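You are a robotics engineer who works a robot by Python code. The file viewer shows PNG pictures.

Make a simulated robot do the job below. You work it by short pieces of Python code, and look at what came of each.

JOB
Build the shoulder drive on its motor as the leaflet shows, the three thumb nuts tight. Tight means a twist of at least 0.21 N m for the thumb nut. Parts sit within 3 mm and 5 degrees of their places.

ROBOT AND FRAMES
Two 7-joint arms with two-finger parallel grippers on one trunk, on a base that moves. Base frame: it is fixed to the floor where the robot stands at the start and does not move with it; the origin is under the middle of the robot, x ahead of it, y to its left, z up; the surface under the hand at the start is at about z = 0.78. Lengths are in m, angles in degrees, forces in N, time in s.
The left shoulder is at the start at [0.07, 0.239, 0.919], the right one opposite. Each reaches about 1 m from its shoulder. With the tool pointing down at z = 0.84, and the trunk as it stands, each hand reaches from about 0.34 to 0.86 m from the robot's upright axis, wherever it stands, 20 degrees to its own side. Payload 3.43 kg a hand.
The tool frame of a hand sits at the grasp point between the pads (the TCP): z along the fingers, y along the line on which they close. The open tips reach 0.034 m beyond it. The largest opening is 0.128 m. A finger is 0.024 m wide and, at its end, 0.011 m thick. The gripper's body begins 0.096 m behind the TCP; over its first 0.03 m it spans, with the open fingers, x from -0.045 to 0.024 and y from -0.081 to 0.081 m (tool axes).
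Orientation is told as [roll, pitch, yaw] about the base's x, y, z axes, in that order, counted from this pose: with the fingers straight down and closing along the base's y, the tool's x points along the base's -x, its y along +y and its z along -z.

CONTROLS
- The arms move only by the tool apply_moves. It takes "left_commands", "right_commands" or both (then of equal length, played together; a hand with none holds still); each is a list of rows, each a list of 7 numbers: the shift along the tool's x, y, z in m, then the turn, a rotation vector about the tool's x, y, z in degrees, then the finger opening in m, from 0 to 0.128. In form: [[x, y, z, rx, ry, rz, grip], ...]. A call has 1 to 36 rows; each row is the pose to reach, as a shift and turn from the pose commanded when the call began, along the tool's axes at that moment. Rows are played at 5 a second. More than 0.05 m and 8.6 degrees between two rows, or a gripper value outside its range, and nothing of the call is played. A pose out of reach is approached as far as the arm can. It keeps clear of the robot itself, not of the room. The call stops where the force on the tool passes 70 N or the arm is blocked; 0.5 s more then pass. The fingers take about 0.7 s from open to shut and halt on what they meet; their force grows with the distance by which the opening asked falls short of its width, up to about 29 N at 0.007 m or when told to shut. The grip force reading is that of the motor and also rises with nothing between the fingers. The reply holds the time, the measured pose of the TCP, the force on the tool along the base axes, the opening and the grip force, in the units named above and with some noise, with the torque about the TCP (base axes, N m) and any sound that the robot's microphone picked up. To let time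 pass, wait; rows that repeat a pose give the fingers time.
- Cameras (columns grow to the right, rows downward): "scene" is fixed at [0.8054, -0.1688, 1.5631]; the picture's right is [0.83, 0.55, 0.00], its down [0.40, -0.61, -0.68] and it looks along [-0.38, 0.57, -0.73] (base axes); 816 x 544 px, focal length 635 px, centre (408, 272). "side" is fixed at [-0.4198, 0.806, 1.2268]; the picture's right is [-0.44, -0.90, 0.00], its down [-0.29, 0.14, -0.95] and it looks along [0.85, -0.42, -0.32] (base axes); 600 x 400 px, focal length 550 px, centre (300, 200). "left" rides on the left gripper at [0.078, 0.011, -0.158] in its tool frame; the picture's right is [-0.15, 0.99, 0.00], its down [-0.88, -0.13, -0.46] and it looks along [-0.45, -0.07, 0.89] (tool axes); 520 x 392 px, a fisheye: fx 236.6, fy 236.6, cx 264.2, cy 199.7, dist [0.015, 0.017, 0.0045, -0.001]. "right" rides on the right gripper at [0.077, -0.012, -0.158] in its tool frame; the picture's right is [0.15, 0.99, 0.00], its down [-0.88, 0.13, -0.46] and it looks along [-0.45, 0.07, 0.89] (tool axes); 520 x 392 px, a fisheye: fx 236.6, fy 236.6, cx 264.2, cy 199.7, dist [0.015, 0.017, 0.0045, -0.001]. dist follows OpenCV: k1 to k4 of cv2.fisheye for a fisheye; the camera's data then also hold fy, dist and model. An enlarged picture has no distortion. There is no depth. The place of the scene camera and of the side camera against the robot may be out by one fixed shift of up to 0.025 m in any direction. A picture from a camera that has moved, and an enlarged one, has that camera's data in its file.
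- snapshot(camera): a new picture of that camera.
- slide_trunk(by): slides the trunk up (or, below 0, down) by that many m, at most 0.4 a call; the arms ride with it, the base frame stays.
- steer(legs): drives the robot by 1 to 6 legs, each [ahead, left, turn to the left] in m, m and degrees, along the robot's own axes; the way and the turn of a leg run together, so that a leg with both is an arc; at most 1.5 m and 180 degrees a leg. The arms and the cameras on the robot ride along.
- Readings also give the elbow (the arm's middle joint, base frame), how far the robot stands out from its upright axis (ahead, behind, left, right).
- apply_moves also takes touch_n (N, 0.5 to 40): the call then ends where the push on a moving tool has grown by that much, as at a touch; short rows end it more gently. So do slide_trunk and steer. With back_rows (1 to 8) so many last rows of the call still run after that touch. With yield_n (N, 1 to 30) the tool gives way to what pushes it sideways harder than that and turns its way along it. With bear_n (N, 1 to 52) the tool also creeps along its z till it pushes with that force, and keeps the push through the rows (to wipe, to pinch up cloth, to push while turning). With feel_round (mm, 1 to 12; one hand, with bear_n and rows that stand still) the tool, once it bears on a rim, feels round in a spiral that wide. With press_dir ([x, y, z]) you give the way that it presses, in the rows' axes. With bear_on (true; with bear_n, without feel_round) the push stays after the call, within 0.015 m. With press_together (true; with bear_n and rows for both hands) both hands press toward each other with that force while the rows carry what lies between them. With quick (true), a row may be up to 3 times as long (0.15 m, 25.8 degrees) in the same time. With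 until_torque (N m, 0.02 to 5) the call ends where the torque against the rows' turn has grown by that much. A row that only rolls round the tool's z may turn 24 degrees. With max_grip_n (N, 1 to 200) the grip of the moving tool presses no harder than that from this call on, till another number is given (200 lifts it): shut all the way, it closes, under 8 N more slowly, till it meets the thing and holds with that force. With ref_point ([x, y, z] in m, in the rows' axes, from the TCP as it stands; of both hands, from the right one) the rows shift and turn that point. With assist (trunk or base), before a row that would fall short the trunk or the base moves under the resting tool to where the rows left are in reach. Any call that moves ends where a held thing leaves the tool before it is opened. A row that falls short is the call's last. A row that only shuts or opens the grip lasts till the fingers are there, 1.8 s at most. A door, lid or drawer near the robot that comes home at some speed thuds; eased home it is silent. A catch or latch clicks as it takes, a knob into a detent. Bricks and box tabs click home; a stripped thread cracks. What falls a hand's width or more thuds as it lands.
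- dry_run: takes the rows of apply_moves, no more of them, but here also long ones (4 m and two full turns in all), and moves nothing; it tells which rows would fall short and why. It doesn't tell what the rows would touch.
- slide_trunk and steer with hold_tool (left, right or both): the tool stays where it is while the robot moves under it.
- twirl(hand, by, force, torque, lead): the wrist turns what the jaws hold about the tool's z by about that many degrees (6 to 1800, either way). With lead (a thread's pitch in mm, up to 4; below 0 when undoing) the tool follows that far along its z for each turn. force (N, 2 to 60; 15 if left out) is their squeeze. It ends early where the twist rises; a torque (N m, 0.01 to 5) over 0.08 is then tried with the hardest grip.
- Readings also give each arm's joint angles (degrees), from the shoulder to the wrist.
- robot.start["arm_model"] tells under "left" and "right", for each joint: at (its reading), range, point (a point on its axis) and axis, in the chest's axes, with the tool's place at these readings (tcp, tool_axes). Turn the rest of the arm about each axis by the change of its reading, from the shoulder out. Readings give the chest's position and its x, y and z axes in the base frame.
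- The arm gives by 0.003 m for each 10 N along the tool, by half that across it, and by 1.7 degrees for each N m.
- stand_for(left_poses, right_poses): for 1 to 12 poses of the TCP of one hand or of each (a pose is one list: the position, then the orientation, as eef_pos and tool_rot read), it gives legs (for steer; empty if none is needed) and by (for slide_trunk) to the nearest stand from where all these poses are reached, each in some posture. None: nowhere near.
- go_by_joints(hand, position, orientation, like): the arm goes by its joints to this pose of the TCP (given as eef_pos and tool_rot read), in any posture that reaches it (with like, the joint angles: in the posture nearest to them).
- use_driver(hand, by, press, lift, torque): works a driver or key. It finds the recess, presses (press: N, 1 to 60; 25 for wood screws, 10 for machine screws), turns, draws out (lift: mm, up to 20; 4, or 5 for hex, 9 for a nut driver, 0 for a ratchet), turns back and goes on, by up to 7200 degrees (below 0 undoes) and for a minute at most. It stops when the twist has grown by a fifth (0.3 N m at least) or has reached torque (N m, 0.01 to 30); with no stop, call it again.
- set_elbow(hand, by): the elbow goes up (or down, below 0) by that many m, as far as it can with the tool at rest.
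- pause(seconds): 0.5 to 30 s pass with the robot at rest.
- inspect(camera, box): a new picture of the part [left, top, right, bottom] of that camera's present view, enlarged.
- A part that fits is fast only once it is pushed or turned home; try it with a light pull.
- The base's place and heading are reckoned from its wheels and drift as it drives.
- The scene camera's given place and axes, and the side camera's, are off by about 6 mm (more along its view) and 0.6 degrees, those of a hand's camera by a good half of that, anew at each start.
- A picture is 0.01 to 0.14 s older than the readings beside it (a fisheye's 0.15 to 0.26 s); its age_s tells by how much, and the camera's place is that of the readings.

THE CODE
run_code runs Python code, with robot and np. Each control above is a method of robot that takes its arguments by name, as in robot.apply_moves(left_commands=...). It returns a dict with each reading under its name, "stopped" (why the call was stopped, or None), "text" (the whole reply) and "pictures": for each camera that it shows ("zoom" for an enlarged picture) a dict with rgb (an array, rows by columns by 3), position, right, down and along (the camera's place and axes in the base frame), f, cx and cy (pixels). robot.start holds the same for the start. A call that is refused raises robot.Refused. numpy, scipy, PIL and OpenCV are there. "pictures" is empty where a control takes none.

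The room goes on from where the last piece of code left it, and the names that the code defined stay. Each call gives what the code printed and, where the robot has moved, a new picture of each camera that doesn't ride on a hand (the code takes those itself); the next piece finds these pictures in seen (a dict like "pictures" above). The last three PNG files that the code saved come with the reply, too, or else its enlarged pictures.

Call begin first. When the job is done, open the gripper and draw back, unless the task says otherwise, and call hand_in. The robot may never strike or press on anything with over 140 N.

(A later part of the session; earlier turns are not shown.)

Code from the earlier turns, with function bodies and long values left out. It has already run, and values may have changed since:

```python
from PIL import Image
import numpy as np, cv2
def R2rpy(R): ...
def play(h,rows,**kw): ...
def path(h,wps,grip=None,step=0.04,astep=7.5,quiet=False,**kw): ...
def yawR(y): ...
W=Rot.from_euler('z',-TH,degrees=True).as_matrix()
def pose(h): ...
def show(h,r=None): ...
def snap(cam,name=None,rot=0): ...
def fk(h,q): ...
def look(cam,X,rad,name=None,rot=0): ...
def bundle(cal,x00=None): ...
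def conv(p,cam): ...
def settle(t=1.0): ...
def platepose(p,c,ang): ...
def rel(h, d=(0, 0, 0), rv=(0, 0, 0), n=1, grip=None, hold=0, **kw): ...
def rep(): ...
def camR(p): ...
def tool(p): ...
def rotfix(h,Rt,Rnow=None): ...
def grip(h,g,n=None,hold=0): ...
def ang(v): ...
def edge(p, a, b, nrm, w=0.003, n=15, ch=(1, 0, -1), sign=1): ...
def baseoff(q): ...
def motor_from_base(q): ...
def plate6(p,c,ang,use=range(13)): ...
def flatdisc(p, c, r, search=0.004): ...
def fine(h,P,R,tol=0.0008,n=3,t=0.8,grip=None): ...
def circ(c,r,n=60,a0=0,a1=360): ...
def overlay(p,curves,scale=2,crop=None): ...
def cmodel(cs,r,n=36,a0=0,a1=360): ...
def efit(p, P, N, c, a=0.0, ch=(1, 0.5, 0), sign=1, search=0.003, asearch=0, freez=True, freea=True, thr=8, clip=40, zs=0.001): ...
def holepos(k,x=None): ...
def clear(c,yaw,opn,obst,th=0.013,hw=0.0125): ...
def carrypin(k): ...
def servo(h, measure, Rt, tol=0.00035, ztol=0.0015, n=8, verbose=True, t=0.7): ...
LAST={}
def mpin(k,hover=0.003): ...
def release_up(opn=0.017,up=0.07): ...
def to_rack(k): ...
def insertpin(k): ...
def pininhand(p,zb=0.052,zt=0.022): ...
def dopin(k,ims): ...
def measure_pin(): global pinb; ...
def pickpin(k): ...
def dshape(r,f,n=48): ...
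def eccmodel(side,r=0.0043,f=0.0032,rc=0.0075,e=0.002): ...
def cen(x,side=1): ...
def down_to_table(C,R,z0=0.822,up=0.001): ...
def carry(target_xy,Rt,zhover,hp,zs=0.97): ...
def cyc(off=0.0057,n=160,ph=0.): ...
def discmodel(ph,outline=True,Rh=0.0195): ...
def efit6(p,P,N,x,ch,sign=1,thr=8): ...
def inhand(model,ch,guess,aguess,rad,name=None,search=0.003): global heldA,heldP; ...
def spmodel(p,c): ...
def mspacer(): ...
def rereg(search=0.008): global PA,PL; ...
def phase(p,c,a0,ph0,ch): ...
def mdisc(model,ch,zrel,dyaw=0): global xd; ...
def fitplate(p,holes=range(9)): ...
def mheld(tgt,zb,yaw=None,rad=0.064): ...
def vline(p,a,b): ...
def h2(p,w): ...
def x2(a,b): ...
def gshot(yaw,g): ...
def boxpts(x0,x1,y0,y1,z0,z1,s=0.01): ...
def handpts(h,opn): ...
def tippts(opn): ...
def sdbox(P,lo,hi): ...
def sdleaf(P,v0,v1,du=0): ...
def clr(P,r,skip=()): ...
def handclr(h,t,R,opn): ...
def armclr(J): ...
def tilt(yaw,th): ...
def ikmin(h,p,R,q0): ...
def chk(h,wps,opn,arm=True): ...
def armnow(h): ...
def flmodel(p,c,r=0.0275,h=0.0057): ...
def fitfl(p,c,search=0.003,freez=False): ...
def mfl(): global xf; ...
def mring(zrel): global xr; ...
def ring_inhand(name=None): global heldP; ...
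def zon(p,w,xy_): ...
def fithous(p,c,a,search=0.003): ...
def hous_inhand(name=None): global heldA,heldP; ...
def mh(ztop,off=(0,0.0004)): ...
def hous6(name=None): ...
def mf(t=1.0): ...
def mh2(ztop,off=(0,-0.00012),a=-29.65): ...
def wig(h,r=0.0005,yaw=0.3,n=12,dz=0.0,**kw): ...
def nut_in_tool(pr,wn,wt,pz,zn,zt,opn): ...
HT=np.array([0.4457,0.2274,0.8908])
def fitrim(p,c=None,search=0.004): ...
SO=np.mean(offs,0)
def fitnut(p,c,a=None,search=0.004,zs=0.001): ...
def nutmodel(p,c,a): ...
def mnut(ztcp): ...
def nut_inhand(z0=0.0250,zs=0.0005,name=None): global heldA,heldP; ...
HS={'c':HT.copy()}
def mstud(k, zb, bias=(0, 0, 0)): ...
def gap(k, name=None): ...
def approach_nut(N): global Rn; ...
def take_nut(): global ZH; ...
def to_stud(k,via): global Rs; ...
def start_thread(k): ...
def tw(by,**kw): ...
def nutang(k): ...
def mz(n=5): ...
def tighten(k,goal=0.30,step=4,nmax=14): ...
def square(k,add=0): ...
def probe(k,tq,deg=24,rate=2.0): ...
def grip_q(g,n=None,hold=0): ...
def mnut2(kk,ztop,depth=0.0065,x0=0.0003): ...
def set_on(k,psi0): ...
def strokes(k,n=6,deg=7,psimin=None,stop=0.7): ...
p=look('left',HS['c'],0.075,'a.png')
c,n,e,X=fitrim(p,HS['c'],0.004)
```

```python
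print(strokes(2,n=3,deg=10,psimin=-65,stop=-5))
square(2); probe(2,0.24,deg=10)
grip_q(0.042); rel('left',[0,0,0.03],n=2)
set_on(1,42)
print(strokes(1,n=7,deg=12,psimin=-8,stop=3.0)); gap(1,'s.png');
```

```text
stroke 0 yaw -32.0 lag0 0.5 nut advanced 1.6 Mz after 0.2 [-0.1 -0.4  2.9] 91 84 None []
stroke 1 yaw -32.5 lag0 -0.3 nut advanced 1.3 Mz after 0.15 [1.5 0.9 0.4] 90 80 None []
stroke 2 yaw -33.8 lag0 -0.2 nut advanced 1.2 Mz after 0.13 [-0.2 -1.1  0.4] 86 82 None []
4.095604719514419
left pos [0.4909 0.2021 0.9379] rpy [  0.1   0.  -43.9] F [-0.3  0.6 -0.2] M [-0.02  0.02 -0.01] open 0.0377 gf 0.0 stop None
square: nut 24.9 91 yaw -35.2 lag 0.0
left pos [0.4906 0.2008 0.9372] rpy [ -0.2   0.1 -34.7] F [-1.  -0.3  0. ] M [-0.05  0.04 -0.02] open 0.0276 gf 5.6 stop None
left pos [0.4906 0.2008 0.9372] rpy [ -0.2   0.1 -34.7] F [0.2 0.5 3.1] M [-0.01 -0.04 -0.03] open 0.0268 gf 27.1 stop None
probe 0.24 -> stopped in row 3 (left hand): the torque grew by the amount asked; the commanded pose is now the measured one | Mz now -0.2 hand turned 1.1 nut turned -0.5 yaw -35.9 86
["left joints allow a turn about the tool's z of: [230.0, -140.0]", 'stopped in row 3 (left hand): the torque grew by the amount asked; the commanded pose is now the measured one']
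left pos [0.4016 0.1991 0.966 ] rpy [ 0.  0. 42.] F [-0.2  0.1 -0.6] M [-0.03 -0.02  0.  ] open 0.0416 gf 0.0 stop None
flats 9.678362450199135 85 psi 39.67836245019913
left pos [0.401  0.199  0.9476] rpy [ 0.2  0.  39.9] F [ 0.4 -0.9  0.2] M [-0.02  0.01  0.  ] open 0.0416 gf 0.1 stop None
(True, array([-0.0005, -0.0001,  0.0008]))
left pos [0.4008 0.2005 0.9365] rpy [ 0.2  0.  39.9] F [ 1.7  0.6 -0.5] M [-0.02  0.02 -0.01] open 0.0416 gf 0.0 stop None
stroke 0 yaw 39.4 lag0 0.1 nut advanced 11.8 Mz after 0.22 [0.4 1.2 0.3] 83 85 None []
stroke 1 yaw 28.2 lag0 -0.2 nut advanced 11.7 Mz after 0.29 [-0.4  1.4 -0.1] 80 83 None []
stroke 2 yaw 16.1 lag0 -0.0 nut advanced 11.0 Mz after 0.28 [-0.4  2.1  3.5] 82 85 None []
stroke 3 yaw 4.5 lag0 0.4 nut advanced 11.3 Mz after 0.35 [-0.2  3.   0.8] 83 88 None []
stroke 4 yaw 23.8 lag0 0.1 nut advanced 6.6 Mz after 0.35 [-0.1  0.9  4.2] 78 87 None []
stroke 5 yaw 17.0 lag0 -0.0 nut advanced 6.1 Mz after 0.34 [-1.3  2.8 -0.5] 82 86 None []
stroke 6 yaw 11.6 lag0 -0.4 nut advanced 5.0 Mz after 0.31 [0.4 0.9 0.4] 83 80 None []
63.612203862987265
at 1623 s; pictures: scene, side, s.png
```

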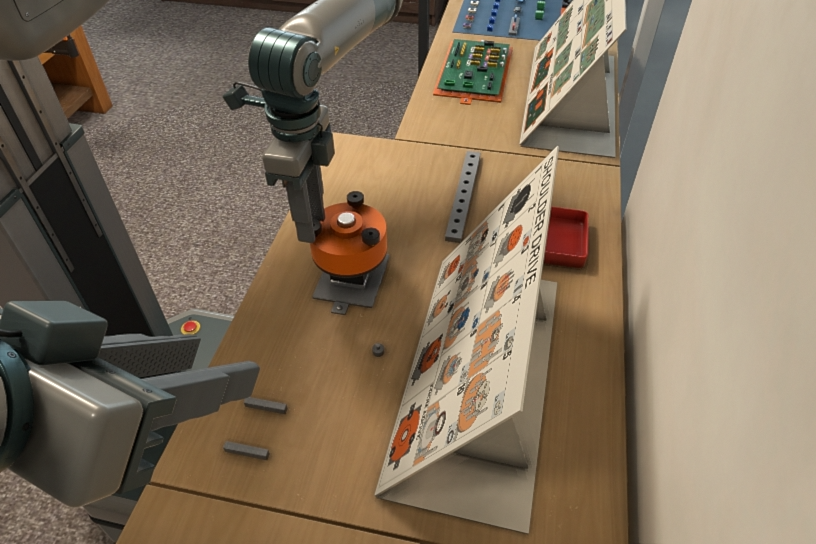

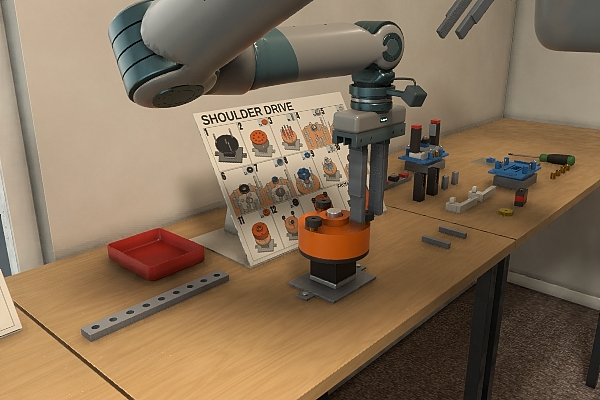

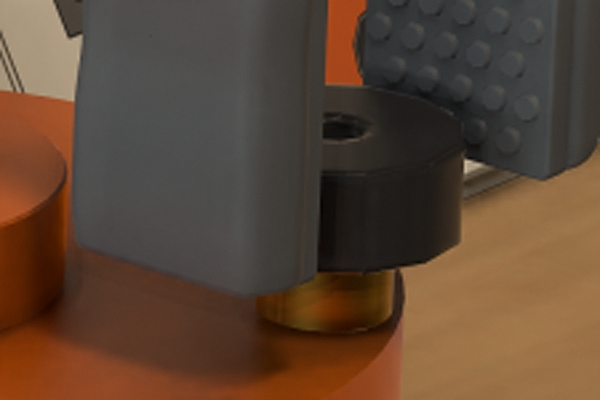

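```python
def final_check(k,psi0,tq=0.27):
    grip_q(0.042); rel('left',[0,0,0.03],n=2)
    set_on(k,psi0); y=R2rpy(pose('left')[1])[2]
    servo('left',mnut2(k,0.020,0.0098),yawR(y),tol=0.0006,ztol=0.0007,n=6,verbose=False); show('left')
    a0,n0,y0=nutang(k)
    grip_q(0.0,8,1); grip_q(0.0,200,1); m0,F=mz(3)
    r=play('left',[[0,0,0,0,0,1.5*(j+1),0.0] for j in range(8)],until_torque=tq); m=r['left_moment'][2]
    grip_q(0.040); a1,n1,y1=nutang(k)
    print('NUT',k,'start Mz',round(m0,3),'stop:',r['stopped'],'Mz',m,'hand turned',round(y0-y1,1),'nut advanced',round(-((a1-a0+15)%30-15),1),n0,n1)
final_check(1,32); final_check(2,-25); final_check(0,-85)
```

```text
left pos [0.4009 0.1993 0.9636] rpy [ 0.2  0.2 32.3] F [ 0.1 -0.3 -0.3] M [-0.    0.02  0.02] open 0.0416 gf 0.0 stop None
flats 6.600894191560885 82 psi 36.60089419156088
left pos [0.4011 0.2    0.9499] rpy [ 0.2 -0.3 36.3] F [-0.3  0.   0.5] M [ 0.03 -0.   -0.01] open 0.0416 gf 0.1 stop None
(True, array([-0.0003,  0.0002,  0.0003]))
left pos [0.4011 0.1991 0.9378] rpy [-0.2 -0.1 36.4] F [-0.6  1.1 -0.7] M [-0.04 -0.01  0.01] open 0.0416 gf 0.0 stop None
left pos [0.4002 0.1991 0.9369] rpy [-0.2 -0.1 36.4] F [-0.3 -0.2 -0.5] M [0.03 0.04 0.03] open 0.0416 gf 0.1 stop None
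NUT 1 start Mz -0.01 stop: stopped in row 3 (left hand): the torque grew by the amount asked; the commanded pose is now the measured one Mz -0.22 hand turned 0.4 nut advanced -0.5 80 82
left pos [0.4915 0.2009 0.9647] rpy [ -0.2   0.1 -25.2] F [-0.1  0.   0.2] M [0. 0. 0.] open 0.0418 gf 0.1 stop None
flats -4.387937146933852 93 psi -34.38793714693385
left pos [0.4909 0.2    0.9487] rpy [  0.1   0.1 -34.1] F [ 0.2  0.2 -0.2] M [-0.02 -0.   -0.04] open 0.0418 gf 0.1 stop None
(False, array([-0.0007, -0.0003,  0.0004]))
left pos [0.4915 0.2011 0.9371] rpy [ -0.    0.1 -34. ] F [ 0.1 -0.9  0.9] M [-0.03  0.02  0.01] open 0.0418 gf 0.1 stop None
left pos [0.4914 0.1996 0.9364] rpy [ -0.    0.1 -34. ] F [ 0.2 -0.1  0.7] M [-0.03 -0.02  0.02] open 0.0418 gf 0.0 stop None
NUT 2 start Mz 0.007 stop: stopped in row 3 (left hand): the torque grew by the amount asked; the commanded pose is now the measured one Mz -0.21 hand turned 1.2 nut advanced -0.1 87 89
left pos [0.4445 0.2802 0.9663] rpy [  0.1   0.1 -85.3] F [-0.4 -0.5 -0.3] M [ 0.01 -0.06  0.01] open 0.0418 gf 0.0 stop None
flats 13.70377581828788 72 psi -76.29622418171212
left pos [0.4454 0.2774 0.9494] rpy [ -0.1  -0.1 -76.2] F [-0.8 -0.6 -0.8] M [ 0.02 -0.01  0.  ] open 0.0418 gf 0.1 stop None
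(True, array([-0.    , -0.0001,  0.    ]))
left pos [0.4459 0.279  0.9388] rpy [ -0.1  -0.2 -76.2] F [ 0.2  1.2 -0.3] M [0.01 0.04 0.  ] open 0.0418 gf 0.1 stop None
left pos [0.4454 0.2794 0.9372] rpy [ -0.1  -0.2 -76.2] F [-1.1 -0.   0.2] M [ 0.01  0.03 -0.01] open 0.0418 gf 0.1 stop None
NUT 0 start Mz -0.013 stop: stopped in row 3 (left hand): the torque grew by the amount asked; the commanded pose is now the measured one Mz -0.21 hand turned 0.1 nut advanced -0.4 78 80
at 1684 s; pictures: scene, side, 3032_zoom.png, 3034_zoom.png, 3043_zoom.png
```

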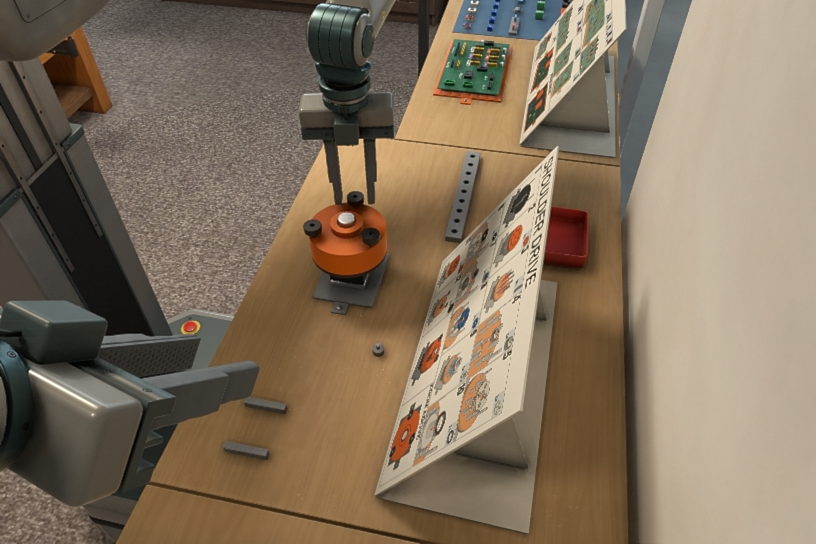

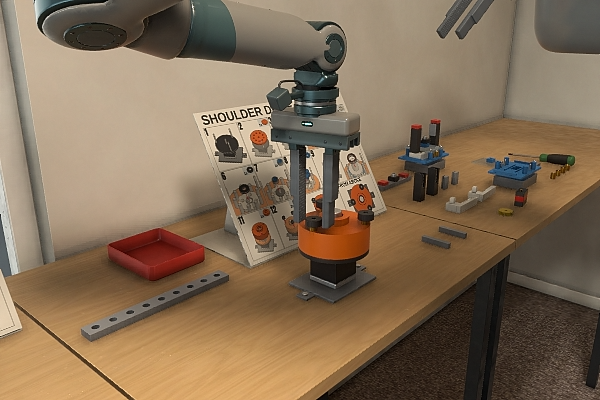

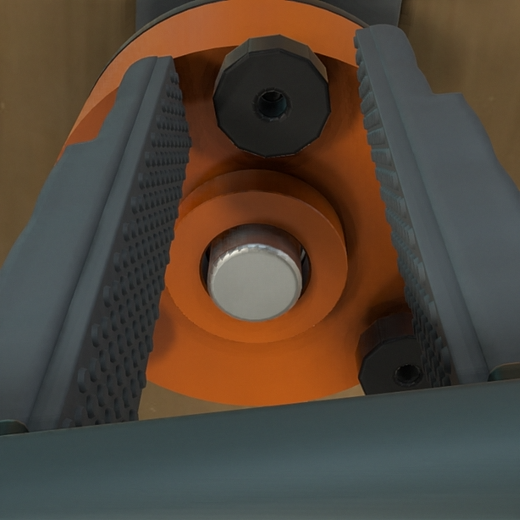

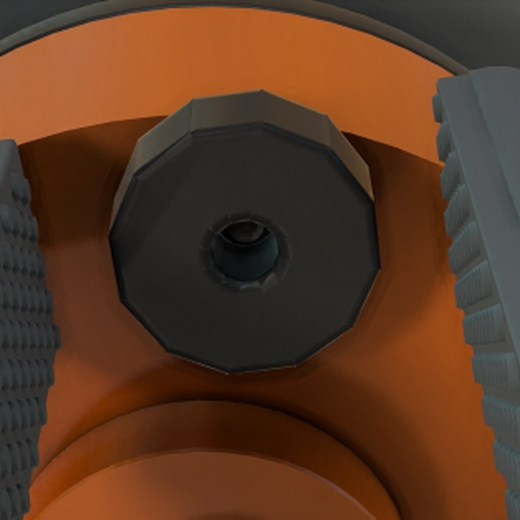

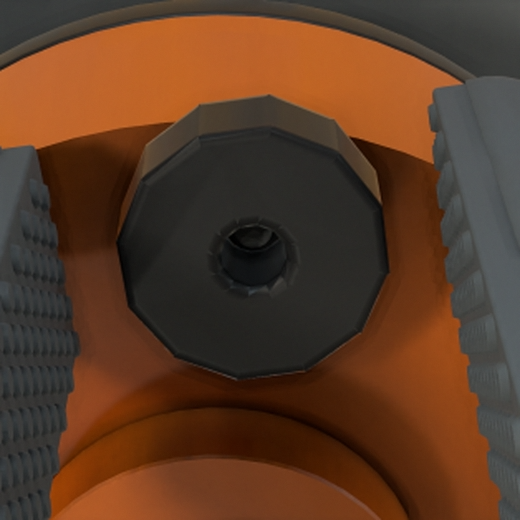

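```python
grip_q(0.042); rel('left',[0,0,0.04],n=3)
path('left',[([0.47,0.23,1.03],yawR(0))]); grip('left',0.11); settle(0.6)
pf=look('left',HS['c'],0.08); c,n,e,X=fitrim(pf,HS['c'],0.004); print('housing top',c,n)
wps=[([0.44,0.42,1.20],yawR(0))]; chk('left',wps,0.11); path('left',wps); grip('right',0.11); settle(1.0); show('left'); show('right'); armnow('left'); armnow('right')
a=look('side',HT+[0,0,-0.02],0.08); b=look('scene',HT+[0,0,-0.02],0.09,'c.png')
Image.fromarray(np.hstack([cv2.resize(pf['rgb'],(400,400)),a['rgb']])).save('a.png')
s0=robot.start['pictures']['scene']['rgb']; s1=snap('scene')['rgb']
Image.fromarray(np.vstack([s0,s1])).save('b.png')
```

```text
left pos [0.4708 0.2299 1.0315] rpy [ 0.1  0.  -0.1] F [-0.3 -1.2  0.3] M [-0.02  0.03  0.  ] open 0.0417 gf 0.1 stop None
left pos [0.4704 0.2303 1.0314] rpy [-0.1 -0.5 -0.2] F [-0.8  0.6  0.3] M [-0.02  0.02  0.06] open 0.1101 gf 0.0 stop None
housing top [0.4448 0.2263 0.891 ] 199
[0.44 0.42 1.2 ] hand 0.082 motor arm 0.266 leaf2 [  84.   47.  -73.  133.   96. -102.   86.] elbow [0.39 0.75 1.37] miss 0.0
left pos [0.4377 0.4225 1.1987] rpy [-0.2 -0.1 -0.1] F [-0.7 -0.8  0. ] M [ 0.    0.   -0.01] open 0.1101 gf 0.1 stop None
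right pos [ 0.5008 -0.2496  1.2009] rpy [  0.2 -44.7  75.2] F [0.1 0.3 0.3] M [ 0.03  0.01 -0.04] open 0.1098 gf 0.0 stop None
left pos [0.4376 0.4222 1.1984] rpy [-0.1  0.  -0.1] F [ 0.1 -0.1 -0.1] M [-0.01  0.   -0.01] open 0.1101 gf 0.1 stop None
right pos [ 0.5009 -0.2495  1.201 ] rpy [  0.2 -44.6  75.2] F [-0.2 -0.5  0.2] M [0.01 0.02 0.02] open 0.1098 gf 0.0 stop None
  joints [83.5, 46.8, -72.1, 134.1, 95.8, -102.4, 87.4] elbow [0.387 0.751 1.361] arm clear (np.float64(0.37060289698631377), 'leaf2') hand clear (np.float64(0.24593823467449574), 'motor')
  joints [85.8, 87.5, -88.2, 99.5, 131.4, -69.9, -72.1] elbow [ 0.118 -0.446  1.382] arm clear (np.float64(0.35009412656605843), 'leaf') hand clear (np.float64(0.19822509781744518), 'leaf')
at 1694 s; pictures: scene, side, c.png, a.png, b.png
```

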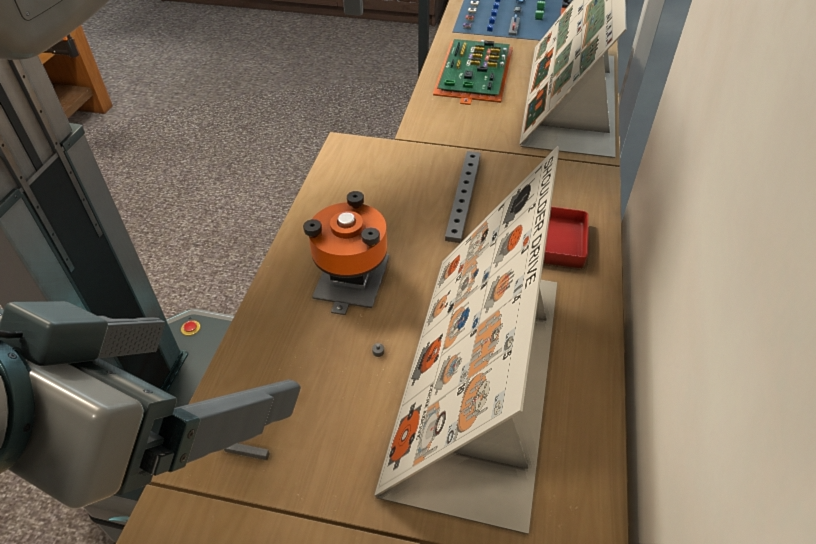

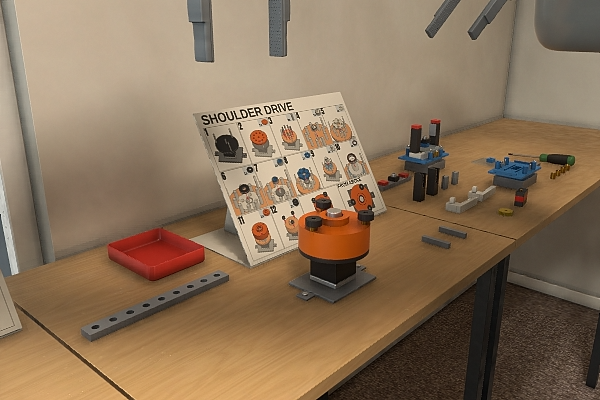

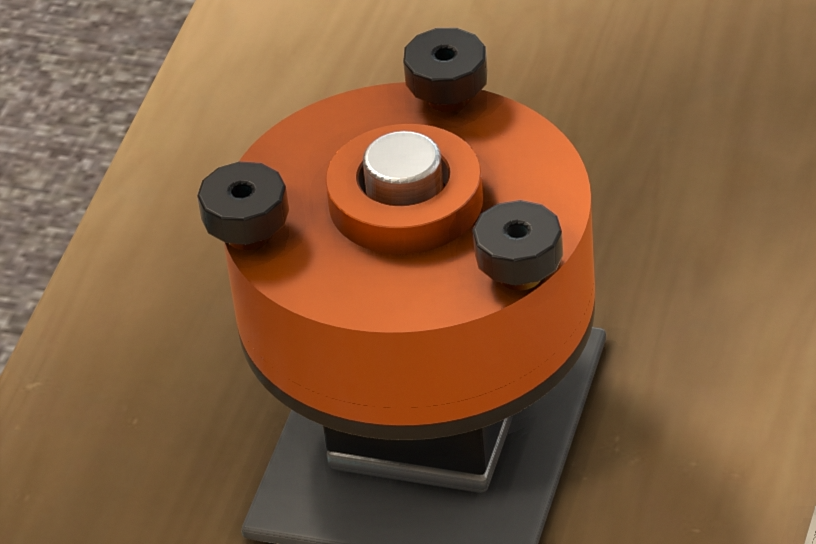

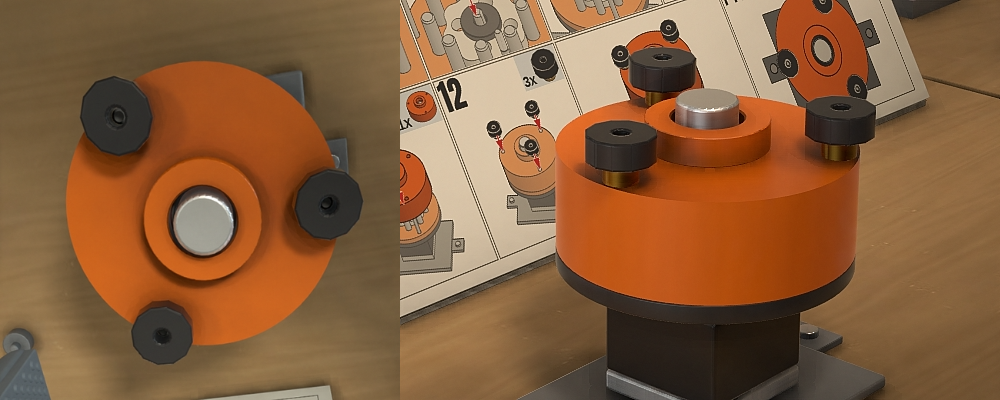

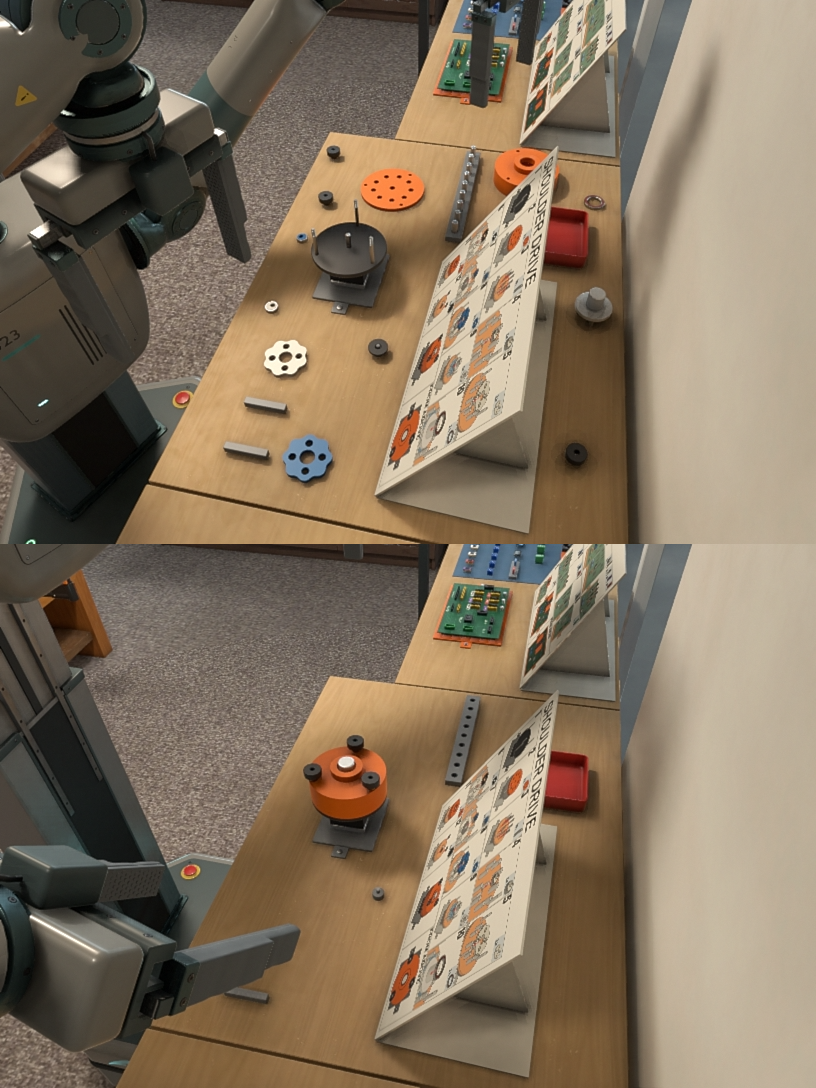

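Request:
hand_in()

```text
Handed in.
```

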